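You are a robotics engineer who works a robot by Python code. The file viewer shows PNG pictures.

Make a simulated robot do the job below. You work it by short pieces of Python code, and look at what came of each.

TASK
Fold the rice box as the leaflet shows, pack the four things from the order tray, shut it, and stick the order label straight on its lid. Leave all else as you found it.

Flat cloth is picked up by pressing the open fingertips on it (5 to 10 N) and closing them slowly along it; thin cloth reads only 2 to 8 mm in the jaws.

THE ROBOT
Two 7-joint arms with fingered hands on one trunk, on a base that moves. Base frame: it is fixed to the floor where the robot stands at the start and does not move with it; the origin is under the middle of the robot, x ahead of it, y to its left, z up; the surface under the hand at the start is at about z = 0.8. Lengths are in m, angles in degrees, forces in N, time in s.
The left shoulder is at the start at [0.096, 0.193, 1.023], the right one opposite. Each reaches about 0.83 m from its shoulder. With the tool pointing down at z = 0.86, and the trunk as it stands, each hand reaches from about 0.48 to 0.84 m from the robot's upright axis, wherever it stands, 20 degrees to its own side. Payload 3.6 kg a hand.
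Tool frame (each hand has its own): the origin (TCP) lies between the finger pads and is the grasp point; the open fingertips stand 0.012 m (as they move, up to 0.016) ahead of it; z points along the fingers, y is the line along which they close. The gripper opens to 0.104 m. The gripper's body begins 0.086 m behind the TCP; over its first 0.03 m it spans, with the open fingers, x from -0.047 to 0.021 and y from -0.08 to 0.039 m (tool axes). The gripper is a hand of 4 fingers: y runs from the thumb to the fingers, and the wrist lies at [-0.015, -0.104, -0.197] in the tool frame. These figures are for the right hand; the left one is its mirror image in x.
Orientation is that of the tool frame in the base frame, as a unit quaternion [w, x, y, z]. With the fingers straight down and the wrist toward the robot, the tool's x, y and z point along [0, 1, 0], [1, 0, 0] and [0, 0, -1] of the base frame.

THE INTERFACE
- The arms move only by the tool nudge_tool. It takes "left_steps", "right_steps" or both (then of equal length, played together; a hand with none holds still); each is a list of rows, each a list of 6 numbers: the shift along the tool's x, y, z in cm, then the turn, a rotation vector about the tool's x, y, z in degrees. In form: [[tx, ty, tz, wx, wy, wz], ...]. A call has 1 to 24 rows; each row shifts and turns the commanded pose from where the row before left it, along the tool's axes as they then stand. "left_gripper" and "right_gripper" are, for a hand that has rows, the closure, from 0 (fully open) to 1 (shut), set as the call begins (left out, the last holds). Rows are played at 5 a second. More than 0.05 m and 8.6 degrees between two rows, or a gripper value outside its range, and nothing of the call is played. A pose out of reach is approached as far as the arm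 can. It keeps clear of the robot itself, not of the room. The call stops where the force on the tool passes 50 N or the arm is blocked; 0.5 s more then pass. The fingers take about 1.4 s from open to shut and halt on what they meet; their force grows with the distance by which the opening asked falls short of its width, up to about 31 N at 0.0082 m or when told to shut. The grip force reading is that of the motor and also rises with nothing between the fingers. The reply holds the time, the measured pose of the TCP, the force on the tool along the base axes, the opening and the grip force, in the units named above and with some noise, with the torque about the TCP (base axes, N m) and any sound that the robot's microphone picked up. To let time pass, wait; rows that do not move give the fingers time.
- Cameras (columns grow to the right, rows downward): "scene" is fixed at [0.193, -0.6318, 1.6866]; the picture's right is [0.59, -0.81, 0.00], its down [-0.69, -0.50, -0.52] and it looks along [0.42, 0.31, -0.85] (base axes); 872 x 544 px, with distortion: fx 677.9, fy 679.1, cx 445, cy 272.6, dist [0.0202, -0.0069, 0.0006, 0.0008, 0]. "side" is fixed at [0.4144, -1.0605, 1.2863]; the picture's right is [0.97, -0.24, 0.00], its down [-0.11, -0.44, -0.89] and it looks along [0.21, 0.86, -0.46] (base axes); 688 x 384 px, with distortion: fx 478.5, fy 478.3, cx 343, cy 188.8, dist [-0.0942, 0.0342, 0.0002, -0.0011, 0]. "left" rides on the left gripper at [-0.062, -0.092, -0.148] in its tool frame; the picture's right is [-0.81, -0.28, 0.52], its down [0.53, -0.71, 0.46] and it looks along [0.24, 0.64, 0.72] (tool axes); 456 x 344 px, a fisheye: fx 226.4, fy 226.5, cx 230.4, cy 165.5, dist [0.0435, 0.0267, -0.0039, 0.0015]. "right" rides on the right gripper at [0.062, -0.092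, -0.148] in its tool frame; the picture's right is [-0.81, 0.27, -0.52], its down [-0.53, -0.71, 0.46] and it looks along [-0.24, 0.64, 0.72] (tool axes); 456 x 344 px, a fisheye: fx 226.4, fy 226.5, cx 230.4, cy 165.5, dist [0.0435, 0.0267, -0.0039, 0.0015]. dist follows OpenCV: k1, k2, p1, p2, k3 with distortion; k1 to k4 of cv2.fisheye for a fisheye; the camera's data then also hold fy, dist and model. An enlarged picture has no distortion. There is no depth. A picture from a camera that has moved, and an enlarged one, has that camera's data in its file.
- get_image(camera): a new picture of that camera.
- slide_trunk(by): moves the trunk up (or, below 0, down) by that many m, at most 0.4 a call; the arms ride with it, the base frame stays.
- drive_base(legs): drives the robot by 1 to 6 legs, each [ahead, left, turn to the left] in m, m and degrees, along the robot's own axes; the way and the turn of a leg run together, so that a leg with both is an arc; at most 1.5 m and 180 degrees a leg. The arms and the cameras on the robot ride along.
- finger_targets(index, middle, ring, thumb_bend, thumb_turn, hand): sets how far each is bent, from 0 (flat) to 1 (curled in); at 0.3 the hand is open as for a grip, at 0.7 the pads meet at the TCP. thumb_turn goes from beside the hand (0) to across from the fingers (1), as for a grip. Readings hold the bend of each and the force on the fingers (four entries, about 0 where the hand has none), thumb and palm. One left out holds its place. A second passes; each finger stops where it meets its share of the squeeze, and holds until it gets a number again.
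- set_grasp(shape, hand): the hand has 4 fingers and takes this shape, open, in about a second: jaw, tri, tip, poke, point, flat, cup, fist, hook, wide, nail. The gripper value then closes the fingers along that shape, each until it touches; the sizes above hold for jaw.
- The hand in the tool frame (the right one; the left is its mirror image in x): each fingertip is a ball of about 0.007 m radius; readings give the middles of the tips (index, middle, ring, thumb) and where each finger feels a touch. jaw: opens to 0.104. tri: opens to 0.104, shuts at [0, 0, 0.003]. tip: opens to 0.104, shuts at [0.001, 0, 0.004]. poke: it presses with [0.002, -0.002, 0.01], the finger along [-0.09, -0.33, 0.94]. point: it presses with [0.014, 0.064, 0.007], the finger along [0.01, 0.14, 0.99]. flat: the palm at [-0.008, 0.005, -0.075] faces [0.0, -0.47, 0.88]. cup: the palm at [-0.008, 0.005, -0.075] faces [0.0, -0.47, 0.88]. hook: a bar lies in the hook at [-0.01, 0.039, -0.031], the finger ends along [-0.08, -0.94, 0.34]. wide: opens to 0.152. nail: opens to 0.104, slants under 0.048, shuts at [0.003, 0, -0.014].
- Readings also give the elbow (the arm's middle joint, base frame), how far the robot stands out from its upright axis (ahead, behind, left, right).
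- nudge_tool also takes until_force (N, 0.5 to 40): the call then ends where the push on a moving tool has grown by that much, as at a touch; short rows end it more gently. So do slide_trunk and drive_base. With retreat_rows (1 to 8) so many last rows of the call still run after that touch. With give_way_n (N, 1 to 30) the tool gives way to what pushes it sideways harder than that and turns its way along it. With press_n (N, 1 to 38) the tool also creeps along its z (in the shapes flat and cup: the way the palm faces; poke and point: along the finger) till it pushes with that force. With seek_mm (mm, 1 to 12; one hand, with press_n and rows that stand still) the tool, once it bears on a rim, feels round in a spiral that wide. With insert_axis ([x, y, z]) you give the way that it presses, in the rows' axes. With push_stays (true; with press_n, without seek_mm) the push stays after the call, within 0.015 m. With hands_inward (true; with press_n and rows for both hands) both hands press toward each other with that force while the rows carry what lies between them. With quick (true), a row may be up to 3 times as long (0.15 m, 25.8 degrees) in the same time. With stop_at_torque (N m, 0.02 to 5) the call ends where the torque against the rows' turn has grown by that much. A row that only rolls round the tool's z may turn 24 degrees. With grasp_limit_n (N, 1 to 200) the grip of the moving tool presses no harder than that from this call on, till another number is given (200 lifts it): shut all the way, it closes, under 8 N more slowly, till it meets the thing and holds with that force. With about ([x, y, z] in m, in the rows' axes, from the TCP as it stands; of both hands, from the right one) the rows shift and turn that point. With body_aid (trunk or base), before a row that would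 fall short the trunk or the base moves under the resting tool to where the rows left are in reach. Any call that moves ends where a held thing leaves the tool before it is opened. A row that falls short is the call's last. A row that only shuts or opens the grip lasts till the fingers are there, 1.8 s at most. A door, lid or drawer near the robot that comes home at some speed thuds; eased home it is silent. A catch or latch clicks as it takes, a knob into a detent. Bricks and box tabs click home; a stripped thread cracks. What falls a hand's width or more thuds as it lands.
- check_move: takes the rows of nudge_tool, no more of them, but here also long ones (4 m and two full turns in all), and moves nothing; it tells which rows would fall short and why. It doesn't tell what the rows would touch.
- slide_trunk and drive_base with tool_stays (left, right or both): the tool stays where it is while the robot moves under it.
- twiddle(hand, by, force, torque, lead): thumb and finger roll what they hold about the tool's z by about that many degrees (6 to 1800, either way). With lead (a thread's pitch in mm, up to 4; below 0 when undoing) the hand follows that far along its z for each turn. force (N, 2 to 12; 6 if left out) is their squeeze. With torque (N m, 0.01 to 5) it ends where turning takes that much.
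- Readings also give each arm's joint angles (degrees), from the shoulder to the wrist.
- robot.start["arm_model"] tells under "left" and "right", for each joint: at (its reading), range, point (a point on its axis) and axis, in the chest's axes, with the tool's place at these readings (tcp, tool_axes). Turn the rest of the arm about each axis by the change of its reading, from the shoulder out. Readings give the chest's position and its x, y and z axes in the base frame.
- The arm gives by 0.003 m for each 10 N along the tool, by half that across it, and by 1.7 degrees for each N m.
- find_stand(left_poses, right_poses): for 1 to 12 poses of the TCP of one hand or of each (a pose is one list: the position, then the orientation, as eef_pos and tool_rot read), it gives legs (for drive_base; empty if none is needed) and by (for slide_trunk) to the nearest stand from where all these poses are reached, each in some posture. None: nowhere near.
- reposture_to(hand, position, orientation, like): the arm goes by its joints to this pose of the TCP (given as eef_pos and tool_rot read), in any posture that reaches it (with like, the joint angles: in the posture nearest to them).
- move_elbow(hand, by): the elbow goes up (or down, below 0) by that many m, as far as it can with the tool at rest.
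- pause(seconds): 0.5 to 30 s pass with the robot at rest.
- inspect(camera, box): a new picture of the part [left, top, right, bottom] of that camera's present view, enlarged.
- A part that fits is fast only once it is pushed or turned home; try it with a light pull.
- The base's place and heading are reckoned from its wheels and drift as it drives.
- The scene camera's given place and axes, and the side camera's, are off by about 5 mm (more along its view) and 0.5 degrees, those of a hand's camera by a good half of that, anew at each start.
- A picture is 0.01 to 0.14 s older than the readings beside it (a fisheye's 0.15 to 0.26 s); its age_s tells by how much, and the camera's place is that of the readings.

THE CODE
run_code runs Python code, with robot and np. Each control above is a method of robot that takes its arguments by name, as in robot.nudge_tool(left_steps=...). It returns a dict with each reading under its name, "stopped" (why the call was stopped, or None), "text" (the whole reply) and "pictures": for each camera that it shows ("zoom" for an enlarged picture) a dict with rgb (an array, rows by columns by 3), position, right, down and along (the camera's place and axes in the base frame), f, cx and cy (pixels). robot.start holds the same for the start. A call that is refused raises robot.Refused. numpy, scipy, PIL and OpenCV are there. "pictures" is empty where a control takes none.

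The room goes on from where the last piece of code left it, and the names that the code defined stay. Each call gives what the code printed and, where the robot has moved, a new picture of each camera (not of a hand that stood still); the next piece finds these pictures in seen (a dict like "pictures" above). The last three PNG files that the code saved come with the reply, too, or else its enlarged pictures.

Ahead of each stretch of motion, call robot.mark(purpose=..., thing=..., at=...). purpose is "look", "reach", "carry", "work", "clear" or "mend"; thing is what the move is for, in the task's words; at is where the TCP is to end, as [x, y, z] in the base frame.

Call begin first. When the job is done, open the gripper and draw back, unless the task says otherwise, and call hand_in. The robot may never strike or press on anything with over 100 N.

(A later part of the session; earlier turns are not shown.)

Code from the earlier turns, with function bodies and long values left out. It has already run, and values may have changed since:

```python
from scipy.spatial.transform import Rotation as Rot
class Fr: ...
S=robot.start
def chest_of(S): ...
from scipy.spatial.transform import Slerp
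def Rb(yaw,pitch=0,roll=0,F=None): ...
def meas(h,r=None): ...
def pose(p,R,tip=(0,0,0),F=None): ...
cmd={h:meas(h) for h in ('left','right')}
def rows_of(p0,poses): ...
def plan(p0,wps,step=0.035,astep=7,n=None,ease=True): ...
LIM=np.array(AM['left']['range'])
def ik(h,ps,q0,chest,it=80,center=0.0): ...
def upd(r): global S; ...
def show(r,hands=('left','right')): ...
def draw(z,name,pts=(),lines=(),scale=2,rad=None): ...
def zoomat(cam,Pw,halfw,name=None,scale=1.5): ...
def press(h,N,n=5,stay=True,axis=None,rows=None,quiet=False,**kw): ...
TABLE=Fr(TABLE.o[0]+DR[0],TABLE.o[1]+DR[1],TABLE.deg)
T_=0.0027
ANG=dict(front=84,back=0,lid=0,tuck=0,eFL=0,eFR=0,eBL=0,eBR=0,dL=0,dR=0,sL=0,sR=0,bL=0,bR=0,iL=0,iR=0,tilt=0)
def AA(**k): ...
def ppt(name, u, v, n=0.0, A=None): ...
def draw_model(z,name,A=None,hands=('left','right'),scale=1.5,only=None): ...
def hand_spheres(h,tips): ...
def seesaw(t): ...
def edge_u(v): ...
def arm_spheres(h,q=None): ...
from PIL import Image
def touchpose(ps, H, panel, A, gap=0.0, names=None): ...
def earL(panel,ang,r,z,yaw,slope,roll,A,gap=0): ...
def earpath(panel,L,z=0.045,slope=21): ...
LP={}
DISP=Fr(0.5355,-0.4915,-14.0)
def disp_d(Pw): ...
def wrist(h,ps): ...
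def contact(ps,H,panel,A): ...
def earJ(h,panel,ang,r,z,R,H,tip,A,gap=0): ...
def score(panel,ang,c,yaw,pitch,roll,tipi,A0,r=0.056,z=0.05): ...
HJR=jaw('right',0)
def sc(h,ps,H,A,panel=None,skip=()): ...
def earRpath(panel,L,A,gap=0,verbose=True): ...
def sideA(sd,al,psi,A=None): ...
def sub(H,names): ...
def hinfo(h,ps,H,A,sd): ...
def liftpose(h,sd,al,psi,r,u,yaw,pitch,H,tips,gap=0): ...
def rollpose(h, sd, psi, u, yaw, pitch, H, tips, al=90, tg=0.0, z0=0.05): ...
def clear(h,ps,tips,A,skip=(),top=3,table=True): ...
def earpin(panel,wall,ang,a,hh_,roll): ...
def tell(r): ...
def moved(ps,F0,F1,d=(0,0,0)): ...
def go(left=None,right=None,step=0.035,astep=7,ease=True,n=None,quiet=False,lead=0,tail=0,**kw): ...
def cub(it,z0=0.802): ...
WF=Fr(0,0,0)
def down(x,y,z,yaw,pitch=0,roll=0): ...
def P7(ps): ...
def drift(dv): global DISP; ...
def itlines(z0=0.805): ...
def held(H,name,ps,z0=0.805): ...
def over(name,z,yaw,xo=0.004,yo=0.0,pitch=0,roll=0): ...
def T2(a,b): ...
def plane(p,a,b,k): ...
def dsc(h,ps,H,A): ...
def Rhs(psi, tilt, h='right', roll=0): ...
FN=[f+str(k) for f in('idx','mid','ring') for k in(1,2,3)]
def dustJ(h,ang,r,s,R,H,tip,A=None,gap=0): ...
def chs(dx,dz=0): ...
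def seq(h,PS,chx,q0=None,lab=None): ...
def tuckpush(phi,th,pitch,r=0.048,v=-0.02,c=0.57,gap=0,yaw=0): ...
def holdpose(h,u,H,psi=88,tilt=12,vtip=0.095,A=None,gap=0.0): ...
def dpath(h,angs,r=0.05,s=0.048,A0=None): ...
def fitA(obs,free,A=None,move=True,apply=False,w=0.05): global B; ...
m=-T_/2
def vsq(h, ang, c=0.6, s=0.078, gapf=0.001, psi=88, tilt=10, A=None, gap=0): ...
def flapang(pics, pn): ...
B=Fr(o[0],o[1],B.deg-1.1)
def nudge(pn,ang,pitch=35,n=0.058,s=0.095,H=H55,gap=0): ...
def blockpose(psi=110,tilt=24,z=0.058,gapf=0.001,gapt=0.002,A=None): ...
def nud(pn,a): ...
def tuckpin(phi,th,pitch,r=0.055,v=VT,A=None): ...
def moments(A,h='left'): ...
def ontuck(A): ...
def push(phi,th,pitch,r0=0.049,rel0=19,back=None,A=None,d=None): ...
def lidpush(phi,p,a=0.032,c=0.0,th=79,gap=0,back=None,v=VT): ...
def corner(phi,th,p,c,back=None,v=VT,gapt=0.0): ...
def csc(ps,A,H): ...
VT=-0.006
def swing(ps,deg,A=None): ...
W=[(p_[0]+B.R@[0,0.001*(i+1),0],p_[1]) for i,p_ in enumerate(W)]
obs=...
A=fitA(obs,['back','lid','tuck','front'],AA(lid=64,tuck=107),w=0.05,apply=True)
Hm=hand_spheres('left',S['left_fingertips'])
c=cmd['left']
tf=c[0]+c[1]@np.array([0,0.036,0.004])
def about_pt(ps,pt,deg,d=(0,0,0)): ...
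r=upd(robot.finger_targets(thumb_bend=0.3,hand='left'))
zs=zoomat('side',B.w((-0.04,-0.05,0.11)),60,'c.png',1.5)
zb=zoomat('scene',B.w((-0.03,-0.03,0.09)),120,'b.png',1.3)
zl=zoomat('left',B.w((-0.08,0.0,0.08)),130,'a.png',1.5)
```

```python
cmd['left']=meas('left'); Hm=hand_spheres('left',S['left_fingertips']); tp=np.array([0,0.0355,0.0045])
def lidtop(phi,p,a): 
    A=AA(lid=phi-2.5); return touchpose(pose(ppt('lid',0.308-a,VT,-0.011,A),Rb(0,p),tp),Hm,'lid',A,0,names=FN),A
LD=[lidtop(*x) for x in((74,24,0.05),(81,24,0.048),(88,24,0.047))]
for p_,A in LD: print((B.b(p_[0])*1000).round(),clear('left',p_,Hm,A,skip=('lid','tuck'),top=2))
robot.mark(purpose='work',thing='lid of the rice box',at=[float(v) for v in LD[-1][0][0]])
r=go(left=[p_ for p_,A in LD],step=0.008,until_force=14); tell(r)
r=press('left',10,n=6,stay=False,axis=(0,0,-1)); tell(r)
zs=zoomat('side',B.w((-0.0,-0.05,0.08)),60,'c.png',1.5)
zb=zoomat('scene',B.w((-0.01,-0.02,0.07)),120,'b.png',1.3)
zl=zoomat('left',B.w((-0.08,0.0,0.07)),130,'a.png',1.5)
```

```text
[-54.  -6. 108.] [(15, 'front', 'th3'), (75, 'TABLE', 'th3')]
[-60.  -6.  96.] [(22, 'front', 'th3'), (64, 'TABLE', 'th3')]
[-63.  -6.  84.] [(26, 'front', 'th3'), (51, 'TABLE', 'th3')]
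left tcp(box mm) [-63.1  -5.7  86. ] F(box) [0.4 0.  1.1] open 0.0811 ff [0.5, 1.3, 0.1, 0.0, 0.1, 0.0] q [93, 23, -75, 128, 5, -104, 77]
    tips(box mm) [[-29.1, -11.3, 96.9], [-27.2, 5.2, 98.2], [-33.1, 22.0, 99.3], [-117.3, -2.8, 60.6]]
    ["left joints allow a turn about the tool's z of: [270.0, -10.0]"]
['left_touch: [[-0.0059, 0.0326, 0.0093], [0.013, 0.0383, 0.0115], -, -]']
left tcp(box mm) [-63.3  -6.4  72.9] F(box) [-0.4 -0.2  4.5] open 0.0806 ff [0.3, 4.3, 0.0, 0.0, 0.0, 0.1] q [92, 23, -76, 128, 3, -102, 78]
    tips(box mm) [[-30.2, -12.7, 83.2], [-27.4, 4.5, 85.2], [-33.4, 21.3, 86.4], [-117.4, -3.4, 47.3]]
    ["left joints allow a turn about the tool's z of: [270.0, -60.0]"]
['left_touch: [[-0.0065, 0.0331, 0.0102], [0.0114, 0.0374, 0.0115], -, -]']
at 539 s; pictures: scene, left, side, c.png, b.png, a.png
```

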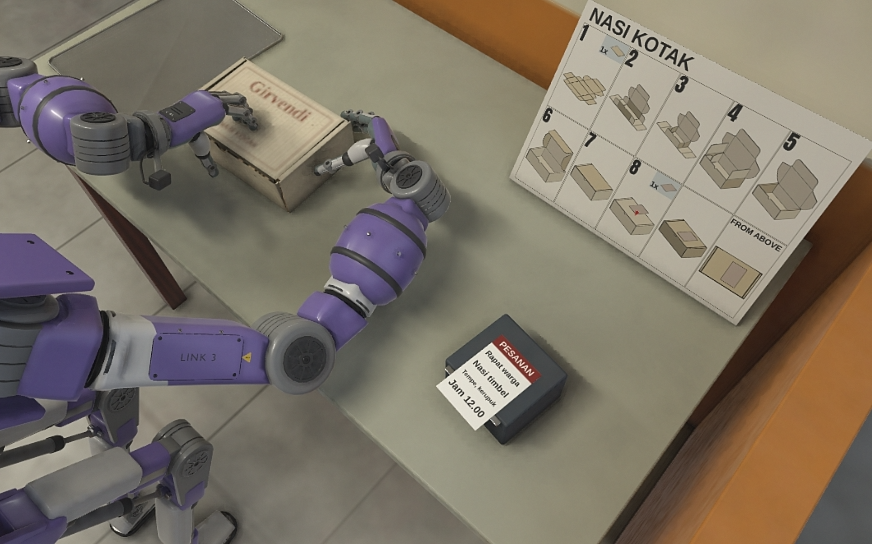

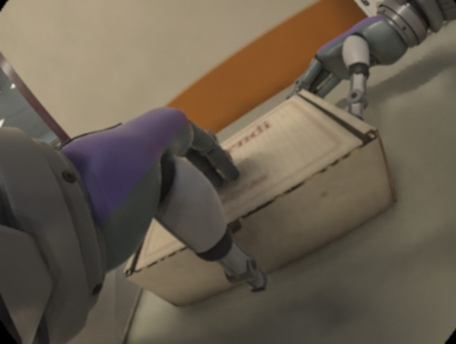

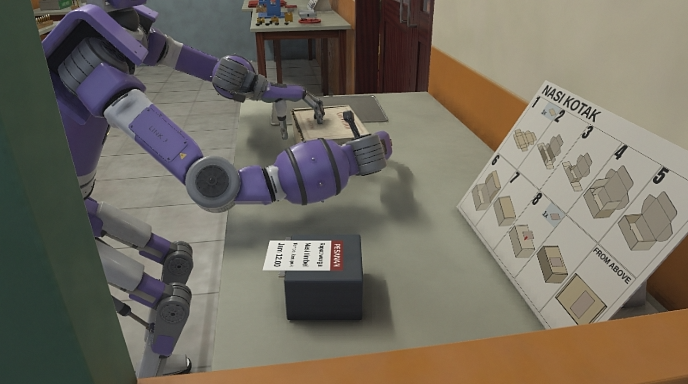

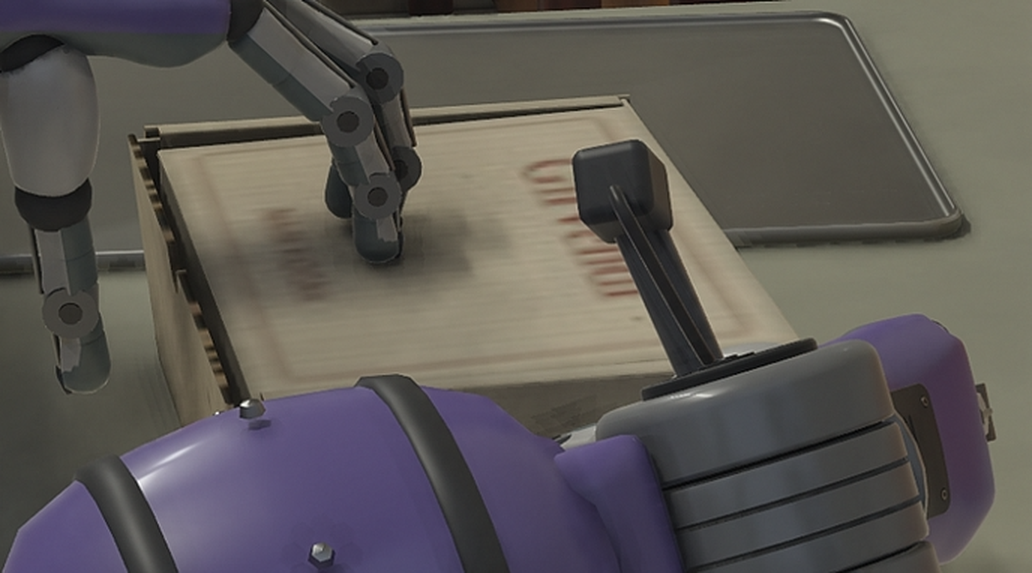

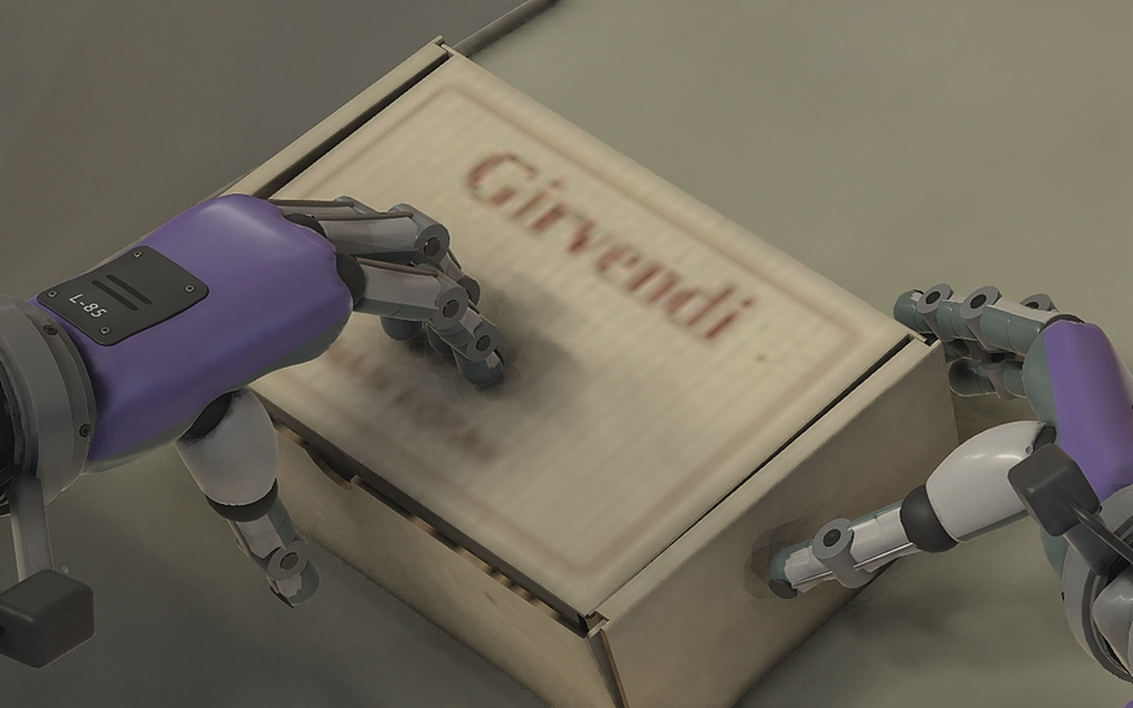

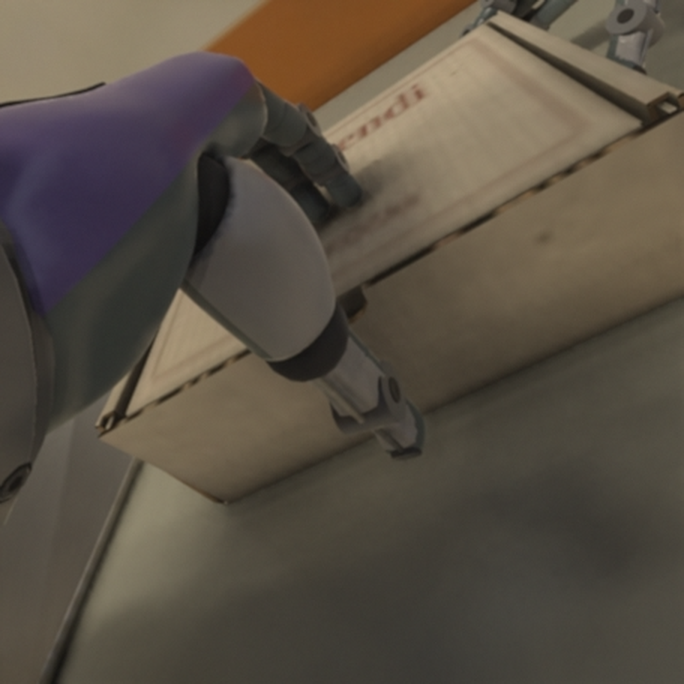

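```python
z6=robot.inspect(camera='scene',box=[640,185,800,315])['pictures']['zoom']
Image.fromarray(z6['rgb']).resize((int(z6['rgb'].shape[1]*1.4),int(z6['rgb'].shape[0]*1.4)),Image.LANCZOS).save('a.png')
z7=robot.inspect(camera='side',box=[535,225,655,335])['pictures']['zoom']
Image.fromarray(z7['rgb']).resize((int(z7['rgb'].shape[1]*1.4),int(z7['rgb'].shape[0]*1.4)),Image.LANCZOS).save('b.png')
zd=zoomat('scene',(LP['BL']+LP['TR'])/2,85,'c.png',1.3)
draw(zd,'c.png',lines=[np.array([LP[k] for k in('BL','BR','TR','TL','BL')])],scale=1.3)
```

```text
at 542 s; pictures: a.png, b.png, c.png
```

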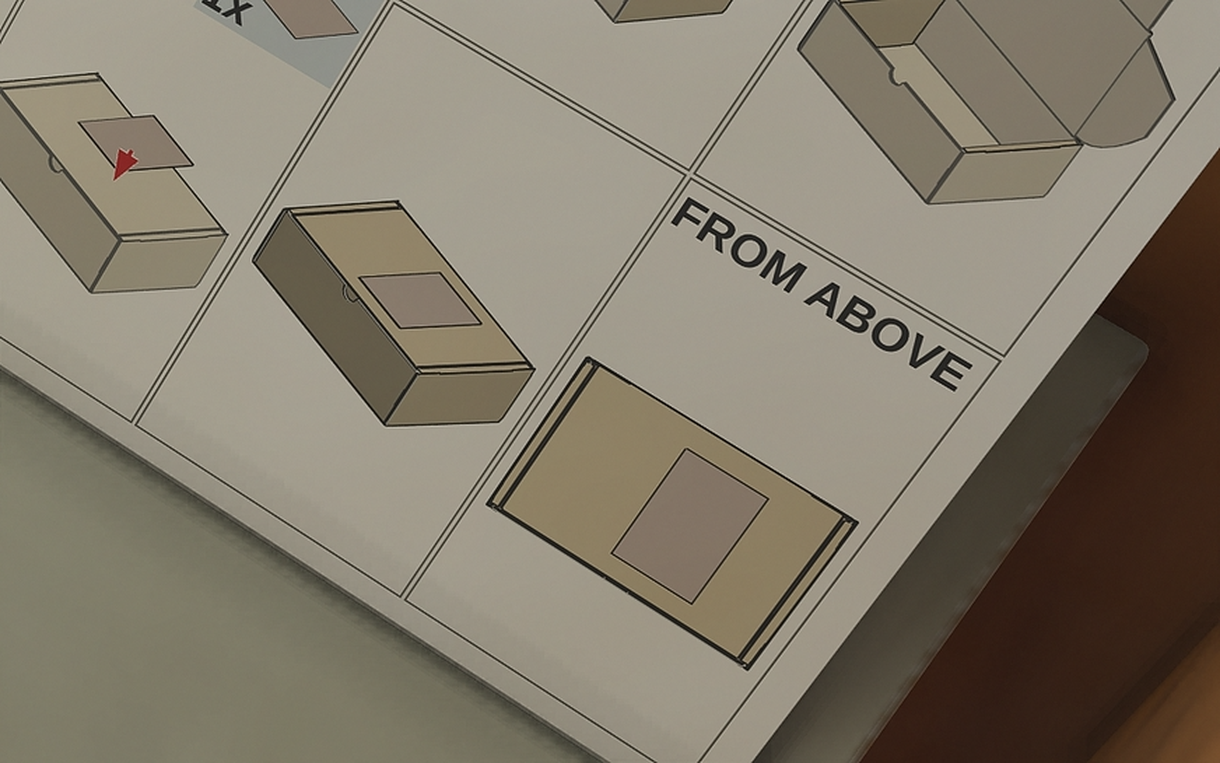

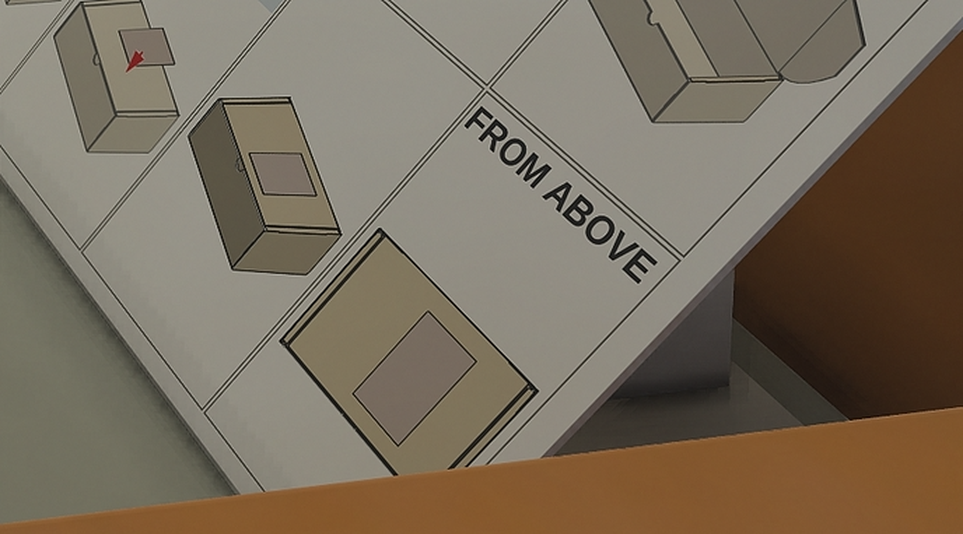

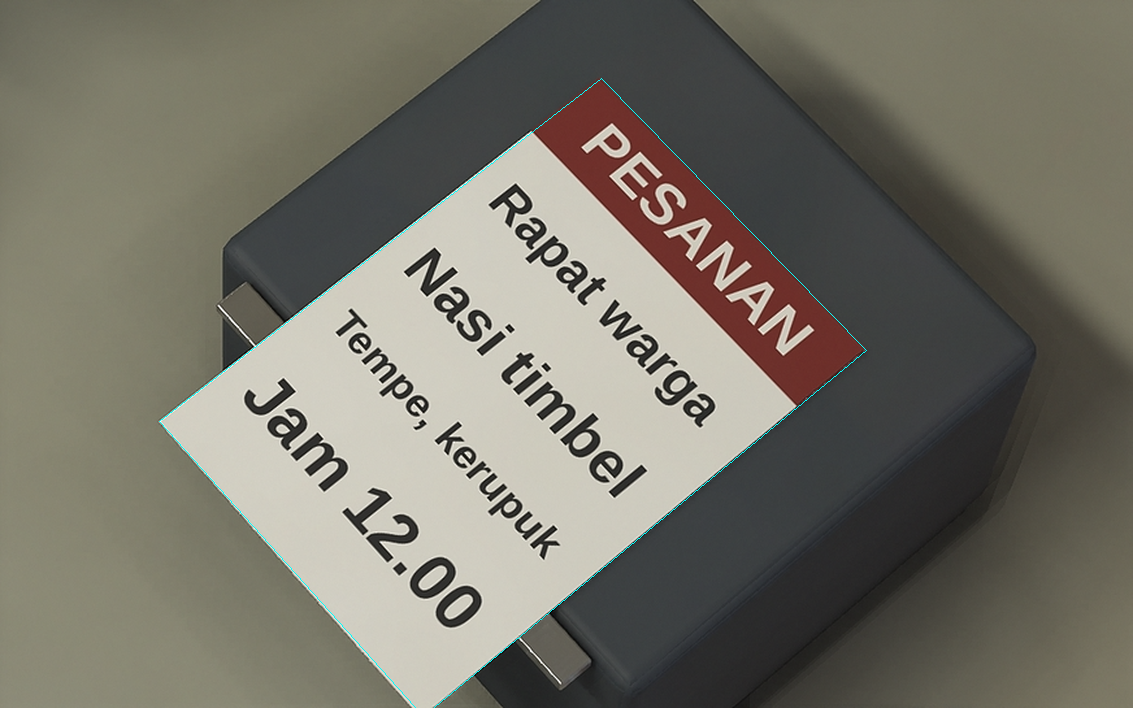

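```python
ps=robot.get_image(camera='scene'); pd=robot.get_image(camera='side')
from PIL import Image
Image.fromarray(ps['pictures']['scene']['rgb']).save('/tmp/sc.png'); Image.fromarray(pd['pictures']['side']['rgb']).save('/tmp/sd.png')
print(B, ANG)
```

```text
<Fr object at 0x7fca6f080230> {'front': 86.1, 'back': 92.5, 'lid': 64.3, 'tuck': 108, 'eFL': 90, 'eFR': 90, 'eBL': 90, 'eBR': 90, 'dL': 89.6, 'dR': 94.1, 'sL': 90, 'sR': 90, 'bL': 90, 'bR': 90, 'iL': 90, 'iR': 90, 'tilt': 0}
at 544 s; pictures: sc.png, sd.png
```

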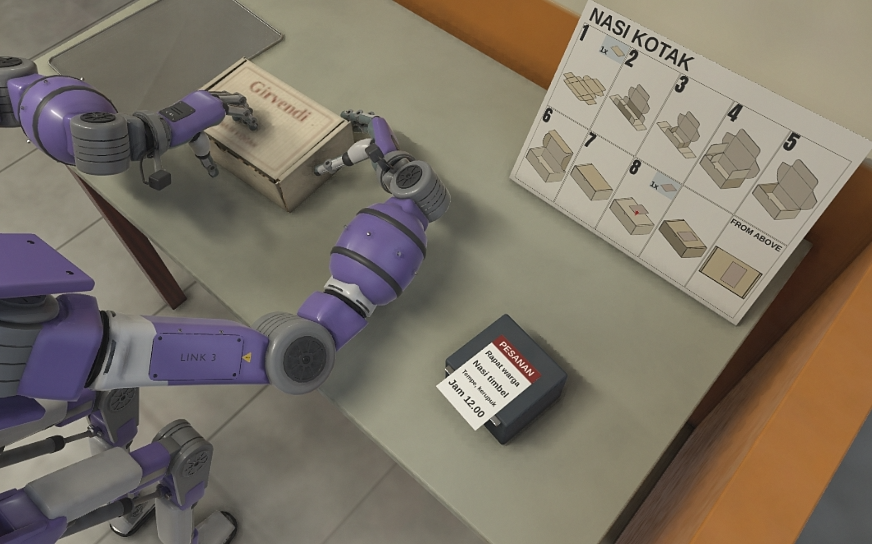

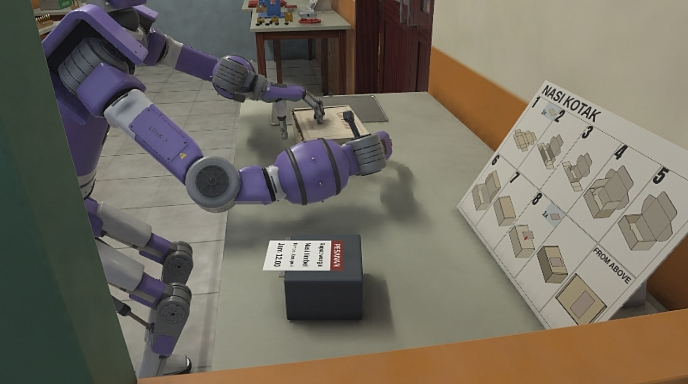

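```python
z=robot.inspect(camera='scene',box=[590,150,830,330])['pictures']['zoom']; Image.fromarray(z['rgb']).save('/tmp/a.png')
z=robot.inspect(camera='scene',box=[420,305,590,455])['pictures']['zoom']; Image.fromarray(z['rgb']).save('/tmp/b.png')
z=robot.inspect(camera='side',box=[245,220,385,330])['pictures']['zoom']; Image.fromarray(z['rgb']).save('/tmp/c.png')
print(LP); print(DISP if not callable(DISP) else 'f'); print(WF, TABLE)
print(LIM)
```

```text
{'TL': array([ 0.57166135, -0.46282663,  0.87575414]), 'TR': array([ 0.55344764, -0.53667749,  0.87561445]), 'BL': array([ 0.4608329 , -0.43520938,  0.8751364 ]), 'rL': array([ 0.55393382, -0.45850756,  0.87573794]), 'rR': array([ 0.53578633, -0.53186237,  0.87543506]), 'dFL': array([ 0.49762603, -0.42297827,  0.873095  ]), 'dBL': array([ 0.60300564, -0.44867128,  0.87281478]), 'dBR': array([ 0.57489038, -0.56281252,  0.87260978]), 'BR': array([ 0.44301068, -0.5094341 ,  0.8755356 ]), 'dFR': array([ 0.46947054, -0.53785773,  0.8735356 ])}
<Fr object at 0x7fca6f05c590>
<Fr object at 0x7fca6f053dd0> <Fr object at 0x7fca6f05c350>
[[ -66.  170.]
 [ -23.  147.]
 [-147.  147.]
 [   2.  144.]
 [-164.  164.]
 [-115.  115.]
 [-172.  172.]]
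at 546 s; pictures: a.png, b.png, c.png
```

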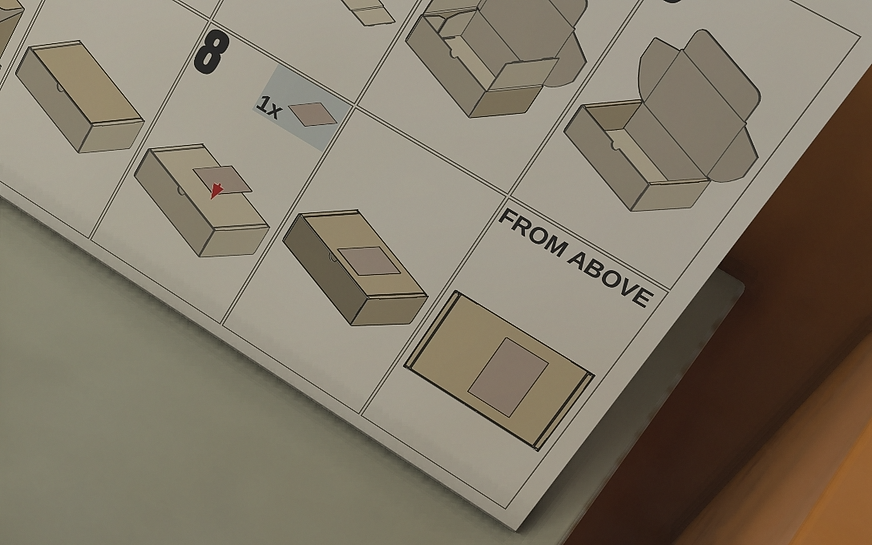

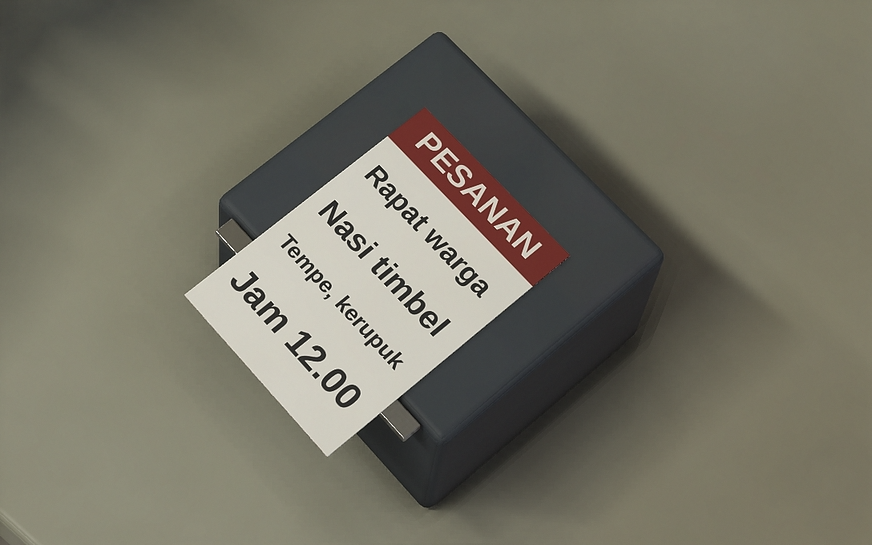

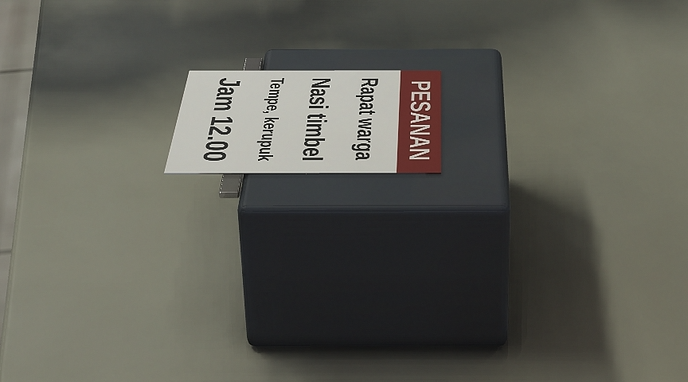

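```python
zs=zoomat('scene',(0.505,-0.485,0.875),85,'/tmp/zs.png'); zd=zoomat('side',(0.505,-0.485,0.875),60,'/tmp/zd.png')
pts=[LP[k] for k in('TL','TR','BR','BL')]
draw(zs,'/tmp/zs.png',pts=pts); draw(zd,'/tmp/zd.png',pts=pts)
print('TABLE',TABLE.o,TABLE.deg,'DISP',DISP.o,DISP.deg,'B',B.o,B.deg,'WF',WF.o,WF.deg)
print(cmd['left'][0]-meas('left')[0],cmd['right'][0]-meas('right')[0])
print(S['right_joint angles'],S['left_joint angles'])
```

```text
TABLE [ 0.40863436 -0.0169407   0.8       ] -4.464732252027976 DISP [ 0.5363 -0.4933  0.8   ] -14.0 B [0.66890768 0.07653649 0.8       ] -2.1099164458799815 WF [0.  0.  0.8] 0
[0. 0. 0.] [-0.00095998  0.0007341   0.00115906]
[74.0, 30.9, -21.1, 66.9, 102.6, -69.7, 3.8] [92.1, 23.4, -76.4, 127.6, 3.3, -102.4, 77.7]
at 549 s; pictures: zs.png, zd.png
```

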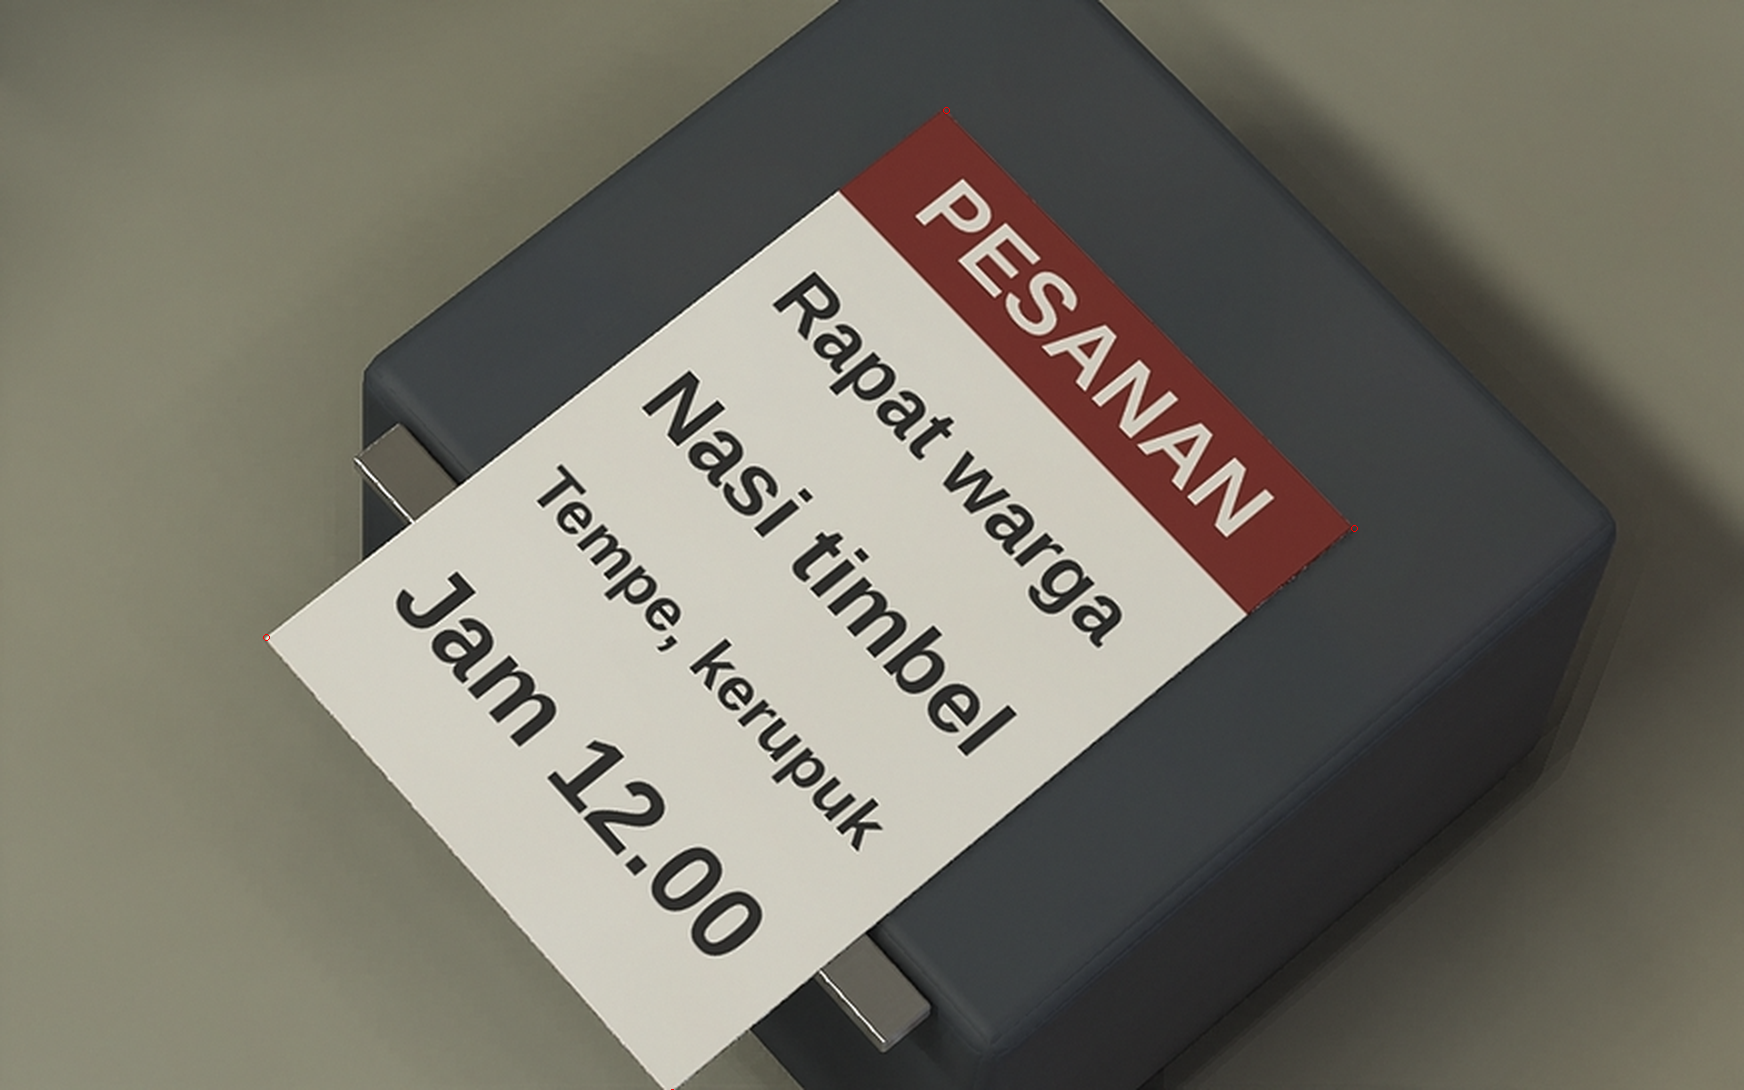

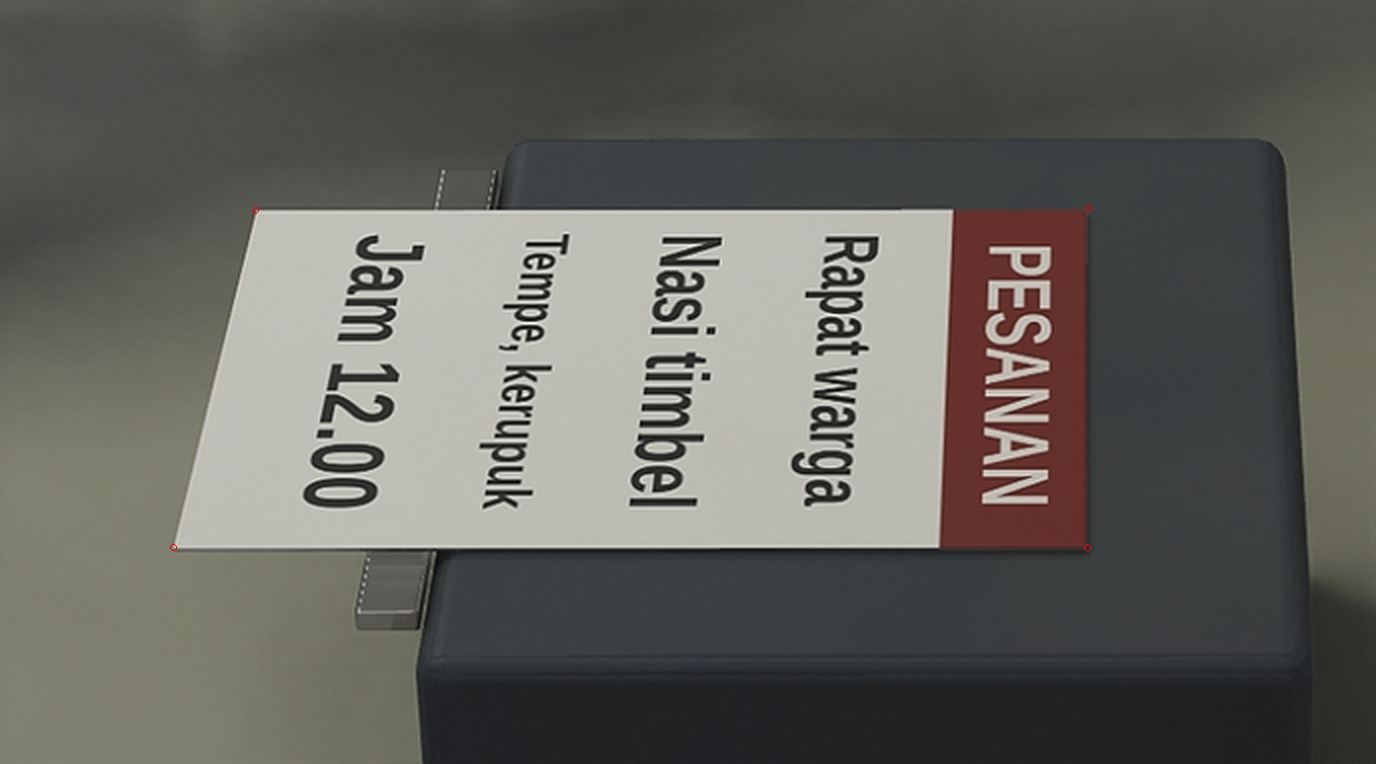

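```python
Ln=(LP['BL']+LP['BR'])/2; Lf=(LP['TL']+LP['TR'])/2; ax=(Lf-Ln); ax[2]=0; ax/=np.linalg.norm(ax); hd=np.degrees(np.arctan2(ax[1],ax[0])); print(Ln,ax,hd)
LF=Fr(Ln[0],Ln[1],hd)
ZL=0.0755
def pickpose(d,pitch=70,dz=0,yaw=0,dv=0): return pose((d,dv,ZL+dz),Rb(yaw,pitch,0,LF),(0,0,0.004),LF)
R1=(cmd['right'][0]+B.R@np.array([-0.005,-0.055,0.02]),cmd['right'][1])
PRE=pickpose(-0.05); PICK=pickpose(0.010)
mid=Slerp([0,1],Rot.from_matrix([R1[1],PRE[1]]))
V1=(np.array([0.62,-0.26,0.94]),mid(0.3).as_matrix()); V2=(np.array([0.47,-0.38,0.94]),mid(0.75).as_matrix()); V3=(np.array([0.40,-0.445,0.90]),mid(0.97).as_matrix())
UP=pickpose(0.01,70,0.09)
def placepose(dz=0,pitch=70,yaw=0,u=-0.045): return pose((u,-0.02,0.118+dz),Rb(yaw,pitch),(0,0,0.004))
for yaw in (0,):
    PS=[R1,V1,V2,V3,PRE,PICK,UP,placepose(0.05),placepose(0)]
    seq('right',[cmd['right']]+PS,chest_of(S))
    for k in (5,7,9):
        r=robot.check_move(right_steps=rows_of(cmd['right'],plan(cmd['right'],PS[:k],n=24,ease=False)))
        print(k,[l for l in r['text'].split('\n') if 'fingertips at' not in l])
print(r.keys())
```

```text
[ 0.45192179 -0.47232174  0.875336  ] [ 0.97061104 -0.24065372  0.        ] -13.92512661395226
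    0 e 0.000 [74, 31, -21, 68, 103, -69, 4] elbow [ 0.38 -0.26  0.9 ] wrist [ 0.67 -0.25  0.92]
    1 e 0.000 [75, 36, -19, 65, 107, -75, 2] elbow [ 0.37 -0.29  0.91] wrist [ 0.66 -0.31  0.94]
    2 e 0.000 [34, 63, 16, 98, 110, -55, 1] elbow [ 0.21 -0.39  0.95] wrist [ 0.49 -0.41  1.03]
    3 e 0.000 [1, 23, 65, 126, 97, -45, -29] elbow [ 0.04 -0.25  0.85] wrist [ 0.25 -0.41  0.98]
    4 e 0.000 [11, 4, 75, 116, 116, -50, -73] elbow [ 0.07 -0.16  0.8 ] wrist [ 0.18 -0.41  0.88]
    5 e 0.000 [15, 3, 76, 110, 118, -53, -81] elbow [ 0.09 -0.15  0.79] wrist [ 0.18 -0.42  0.85]
    6 e 0.000 [20, 8, 69, 106, 113, -47, -81] elbow [ 0.12 -0.18  0.79] wrist [ 0.24 -0.44  0.85]
    7 e 0.000 [13, 16, 69, 117, 105, -37, -60] elbow [ 0.09 -0.22  0.81] wrist [ 0.24 -0.44  0.94]
    8 e 0.000 [21, -22, -25, 130, -50, -17, 18] elbow [0.15 0.02 0.8 ] wrist [0.4  0.05 0.94]
    9 e 0.000 [17, -21, -21, 124, -80, -8, 50] elbow [0.12 0.02 0.8 ] wrist [0.4  0.05 0.89]
5 ['every row is in reach']
7 ['every row is in reach']
9 ['right hand would fall short: row 18, 19, 20, 21, 22, 23, 24 (row 18: joint 4 at its end (1 is at the shoulder); short by 0.05 m and 1.0 degrees; another posture of the arm reaches the last pose; with body_aid the robot looks for a place from which the rows are in reach)']
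dict_keys(['stopped', 'text', 'right hand would fall short', 'right fingertips at the last pose, as now bent (base frame)', 'pictures'])
at 551 s; pictures: scene, side
```

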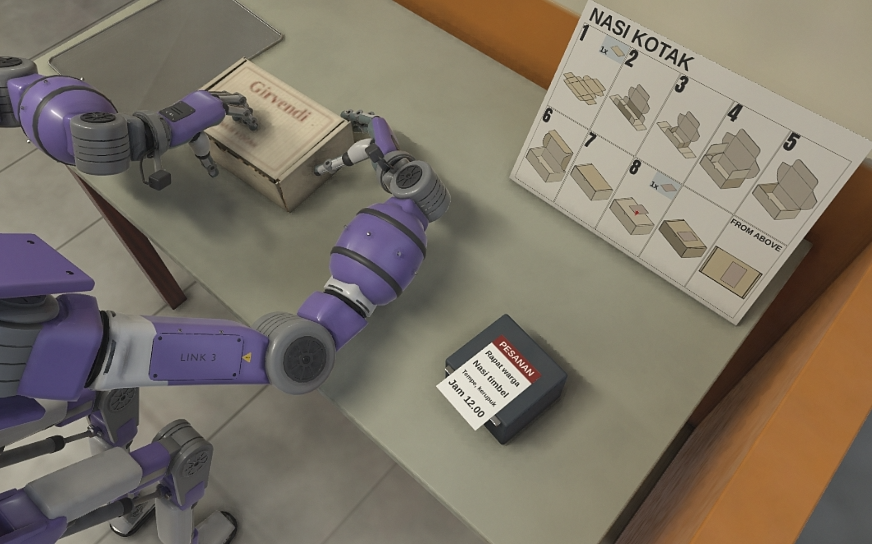

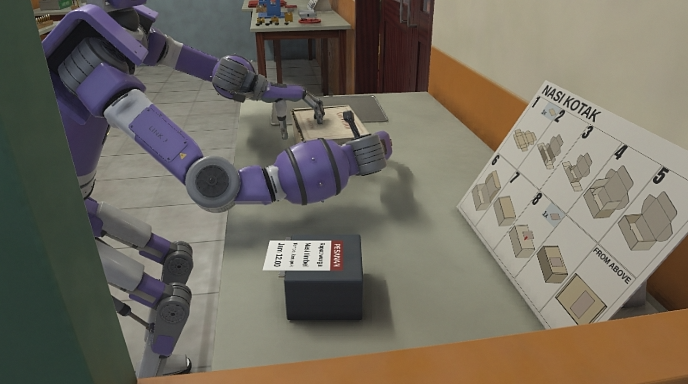

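```python
C1=(np.array([0.58,-0.36,0.97]),Rb(-10,70,0,WF)); C2=(np.array([0.64,-0.15,0.97]),Rb(-5,70,0,WF))
PS=[R1,V1,V2,V3,PRE,PICK,UP,C1,C2,placepose(0.04),placepose(0)]
def chkrows(h,PS,n=24,p0=None):
    r=robot.check_move(**{h+'_steps':rows_of(cmd[h],PS)}); print([l for l in r['text'].split('\n') if 'fingertips at' not in l])
chkrows('right',PS)
chkrows('right',PS[:-2]+[placepose(0.04,yaw=20),placepose(0,yaw=20)])
# family of solutions
rng=np.random.default_rng(0)
for yaw in (0,20):
    sol=[]
    for k in range(120):
        q0=LIM[:,0]+rng.random(7)*(LIM[:,1]-LIM[:,0])
        q,e,pts=ik('right',placepose(0,yaw=yaw),q0,chest_of(S),it=60)
        if e<1e-3: sol.append((pts[3].round(2).tolist(),q.round().astype(int).tolist()))
    sol.sort(key=lambda s:s[0][1]); print(yaw)
    for s in sol[::4]: print('  ',s)
```

```text
["right hand would fall short: row 10, 11 (row 10: the arm would meet the robot's body; short by 0.084 m and 2.0 degrees; another posture of the arm reaches the last pose; with body_aid the robot looks for a place from which the rows are in reach)"]
['every row is in reach']
0
   ([0.4, -0.24, 0.9], [82, 30, -91, 124, -59, -95, 86])
   ([0.42, -0.24, 0.92], [90, 29, -99, 124, 125, 101, -90])
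   ([0.34, -0.23, 0.84], [65, 28, -74, 124, 114, 81, -101])
   ([0.29, -0.21, 0.81], [53, 23, -61, 124, 109, 68, -106])
   ([0.46, -0.21, 0.99], [108, 24, -118, 124, 137, 115, -77])
   ([0.24, -0.17, 0.79], [42, 16, -49, 124, 105, 56, -111])
   ([0.2, -0.12, 0.77], [32, 6, -39, 124, 102, 42, -115])
   ([0.12, 0.01, 0.8], [17, -21, -22, 124, -80, -9, 51])
   ([0.12, 0.01, 0.8], [17, -21, -22, 124, -80, -9, 51])
   ([0.12, 0.01, 0.8], [17, -21, -21, 124, 100, 9, -129])
   ([0.12, 0.01, 0.8], [17, -21, -21, 124, -81, -9, 51])
   ([0.12, 0.02, 0.81], [16, -23, -20, 124, -77, -6, 46])
   ([0.12, 0.02, 0.81], [16, -23, -20, 124, 103, 6, -134])
   ([0.12, 0.02, 0.81], [16, -23, -20, 124, -77, -6, 46])
20
   ([0.38, -0.31, 0.95], [90, 45, -97, 128, 121, 74, -76])
   ([0.42, -0.29, 1.0], [108, 40, -118, 128, 126, 86, -68])
   ([0.28, -0.28, 0.84], [51, 37, -54, 128, 117, 46, -94])
   ([0.44, -0.28, 1.03], [-66, 143, 55, 128, -52, -91, 116])
   ([0.45, -0.27, 1.04], [118, 35, -129, 128, -50, -94, 119])
   ([0.45, -0.27, 1.04], [118, 35, -129, 128, -50, -94, 119])
   ([0.26, -0.26, 0.83], [47, 34, -48, 128, 118, 41, -97])
   ([0.23, -0.24, 0.8], [40, 28, -40, 128, -60, -33, 76])
   ([0.21, -0.2, 0.79], [34, 20, -33, 128, -55, -25, 65])
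   ([0.17, -0.14, 0.77], [27, 7, -22, 128, 154, 14, -152])
   ([0.16, -0.09, 0.77], [24, -2, -16, 128, -163, 13, 159])
   ([0.14, -0.02, 0.79], [21, -15, -9, 128, 49, -21, -60])
   ([0.14, 0.02, 0.8], [20, -23, -5, 128, -122, 28, 107])
   ([0.14, 0.02, 0.8], [20, -23, -5, 128, 57, -28, -73])
at 553 s; pictures: scene, side
```

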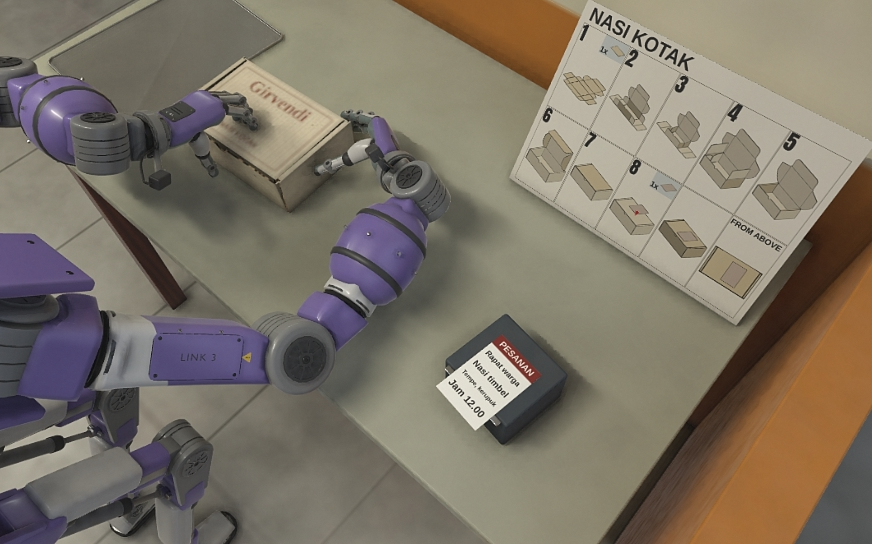

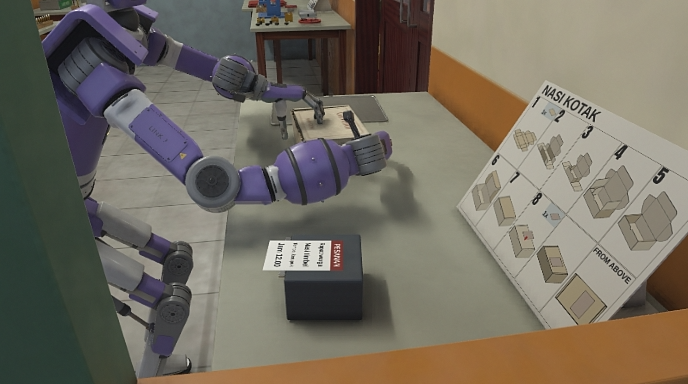

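```python
for y1,y2,y3 in ((0,15,10),(5,25,15),(10,30,20),(-14,10,10)):
    C1=(np.array([0.58,-0.36,0.97]),Rb(y1,70,0,WF)); C2=(np.array([0.64,-0.15,0.97]),Rb(y2,70,0,WF))
    PS=[R1,V1,V2,V3,PRE,PICK,UP,C1,C2,placepose(0.05,yaw=y3),placepose(0.02),placepose(0),placepose(0.0,u=-0.10)]
    print(y1,y2,y3); chkrows('right',PS)
```

```text
0 15 10
["right hand would fall short: row 10, 11, 12, 13 (row 10: the arm would meet the robot's body; short by 0.038 m and 1.0 degrees; the last pose is in reach with the trunk moved by 0.05 m; with body_aid the robot looks for a place from which the rows are in reach)"]
5 25 15
["right hand would fall short: row 10, 11, 12, 13 (row 10: the arm would meet the robot's body; short by 0.022 m and 1.0 degrees; the last pose is in reach with the trunk moved by 0.05 m; with body_aid the robot looks for a place from which the rows are in reach)"]
10 30 20
["right hand would fall short: row 10, 11, 12, 13 (row 10: the arm would meet the robot's body; short by 0.009 m and 1.0 degrees; the last pose is in reach with the trunk moved by 0.05 m; with body_aid the robot looks for a place from which the rows are in reach)"]
-14 10 10
["right hand would fall short: row 10, 11, 12, 13 (row 10: the arm would meet the robot's body; short by 0.041 m and 0.0 degrees; the last pose is in reach with the trunk moved by 0.05 m; with body_aid the robot looks for a place from which the rows are in reach)"]
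at 556 s; pictures: scene, side
```

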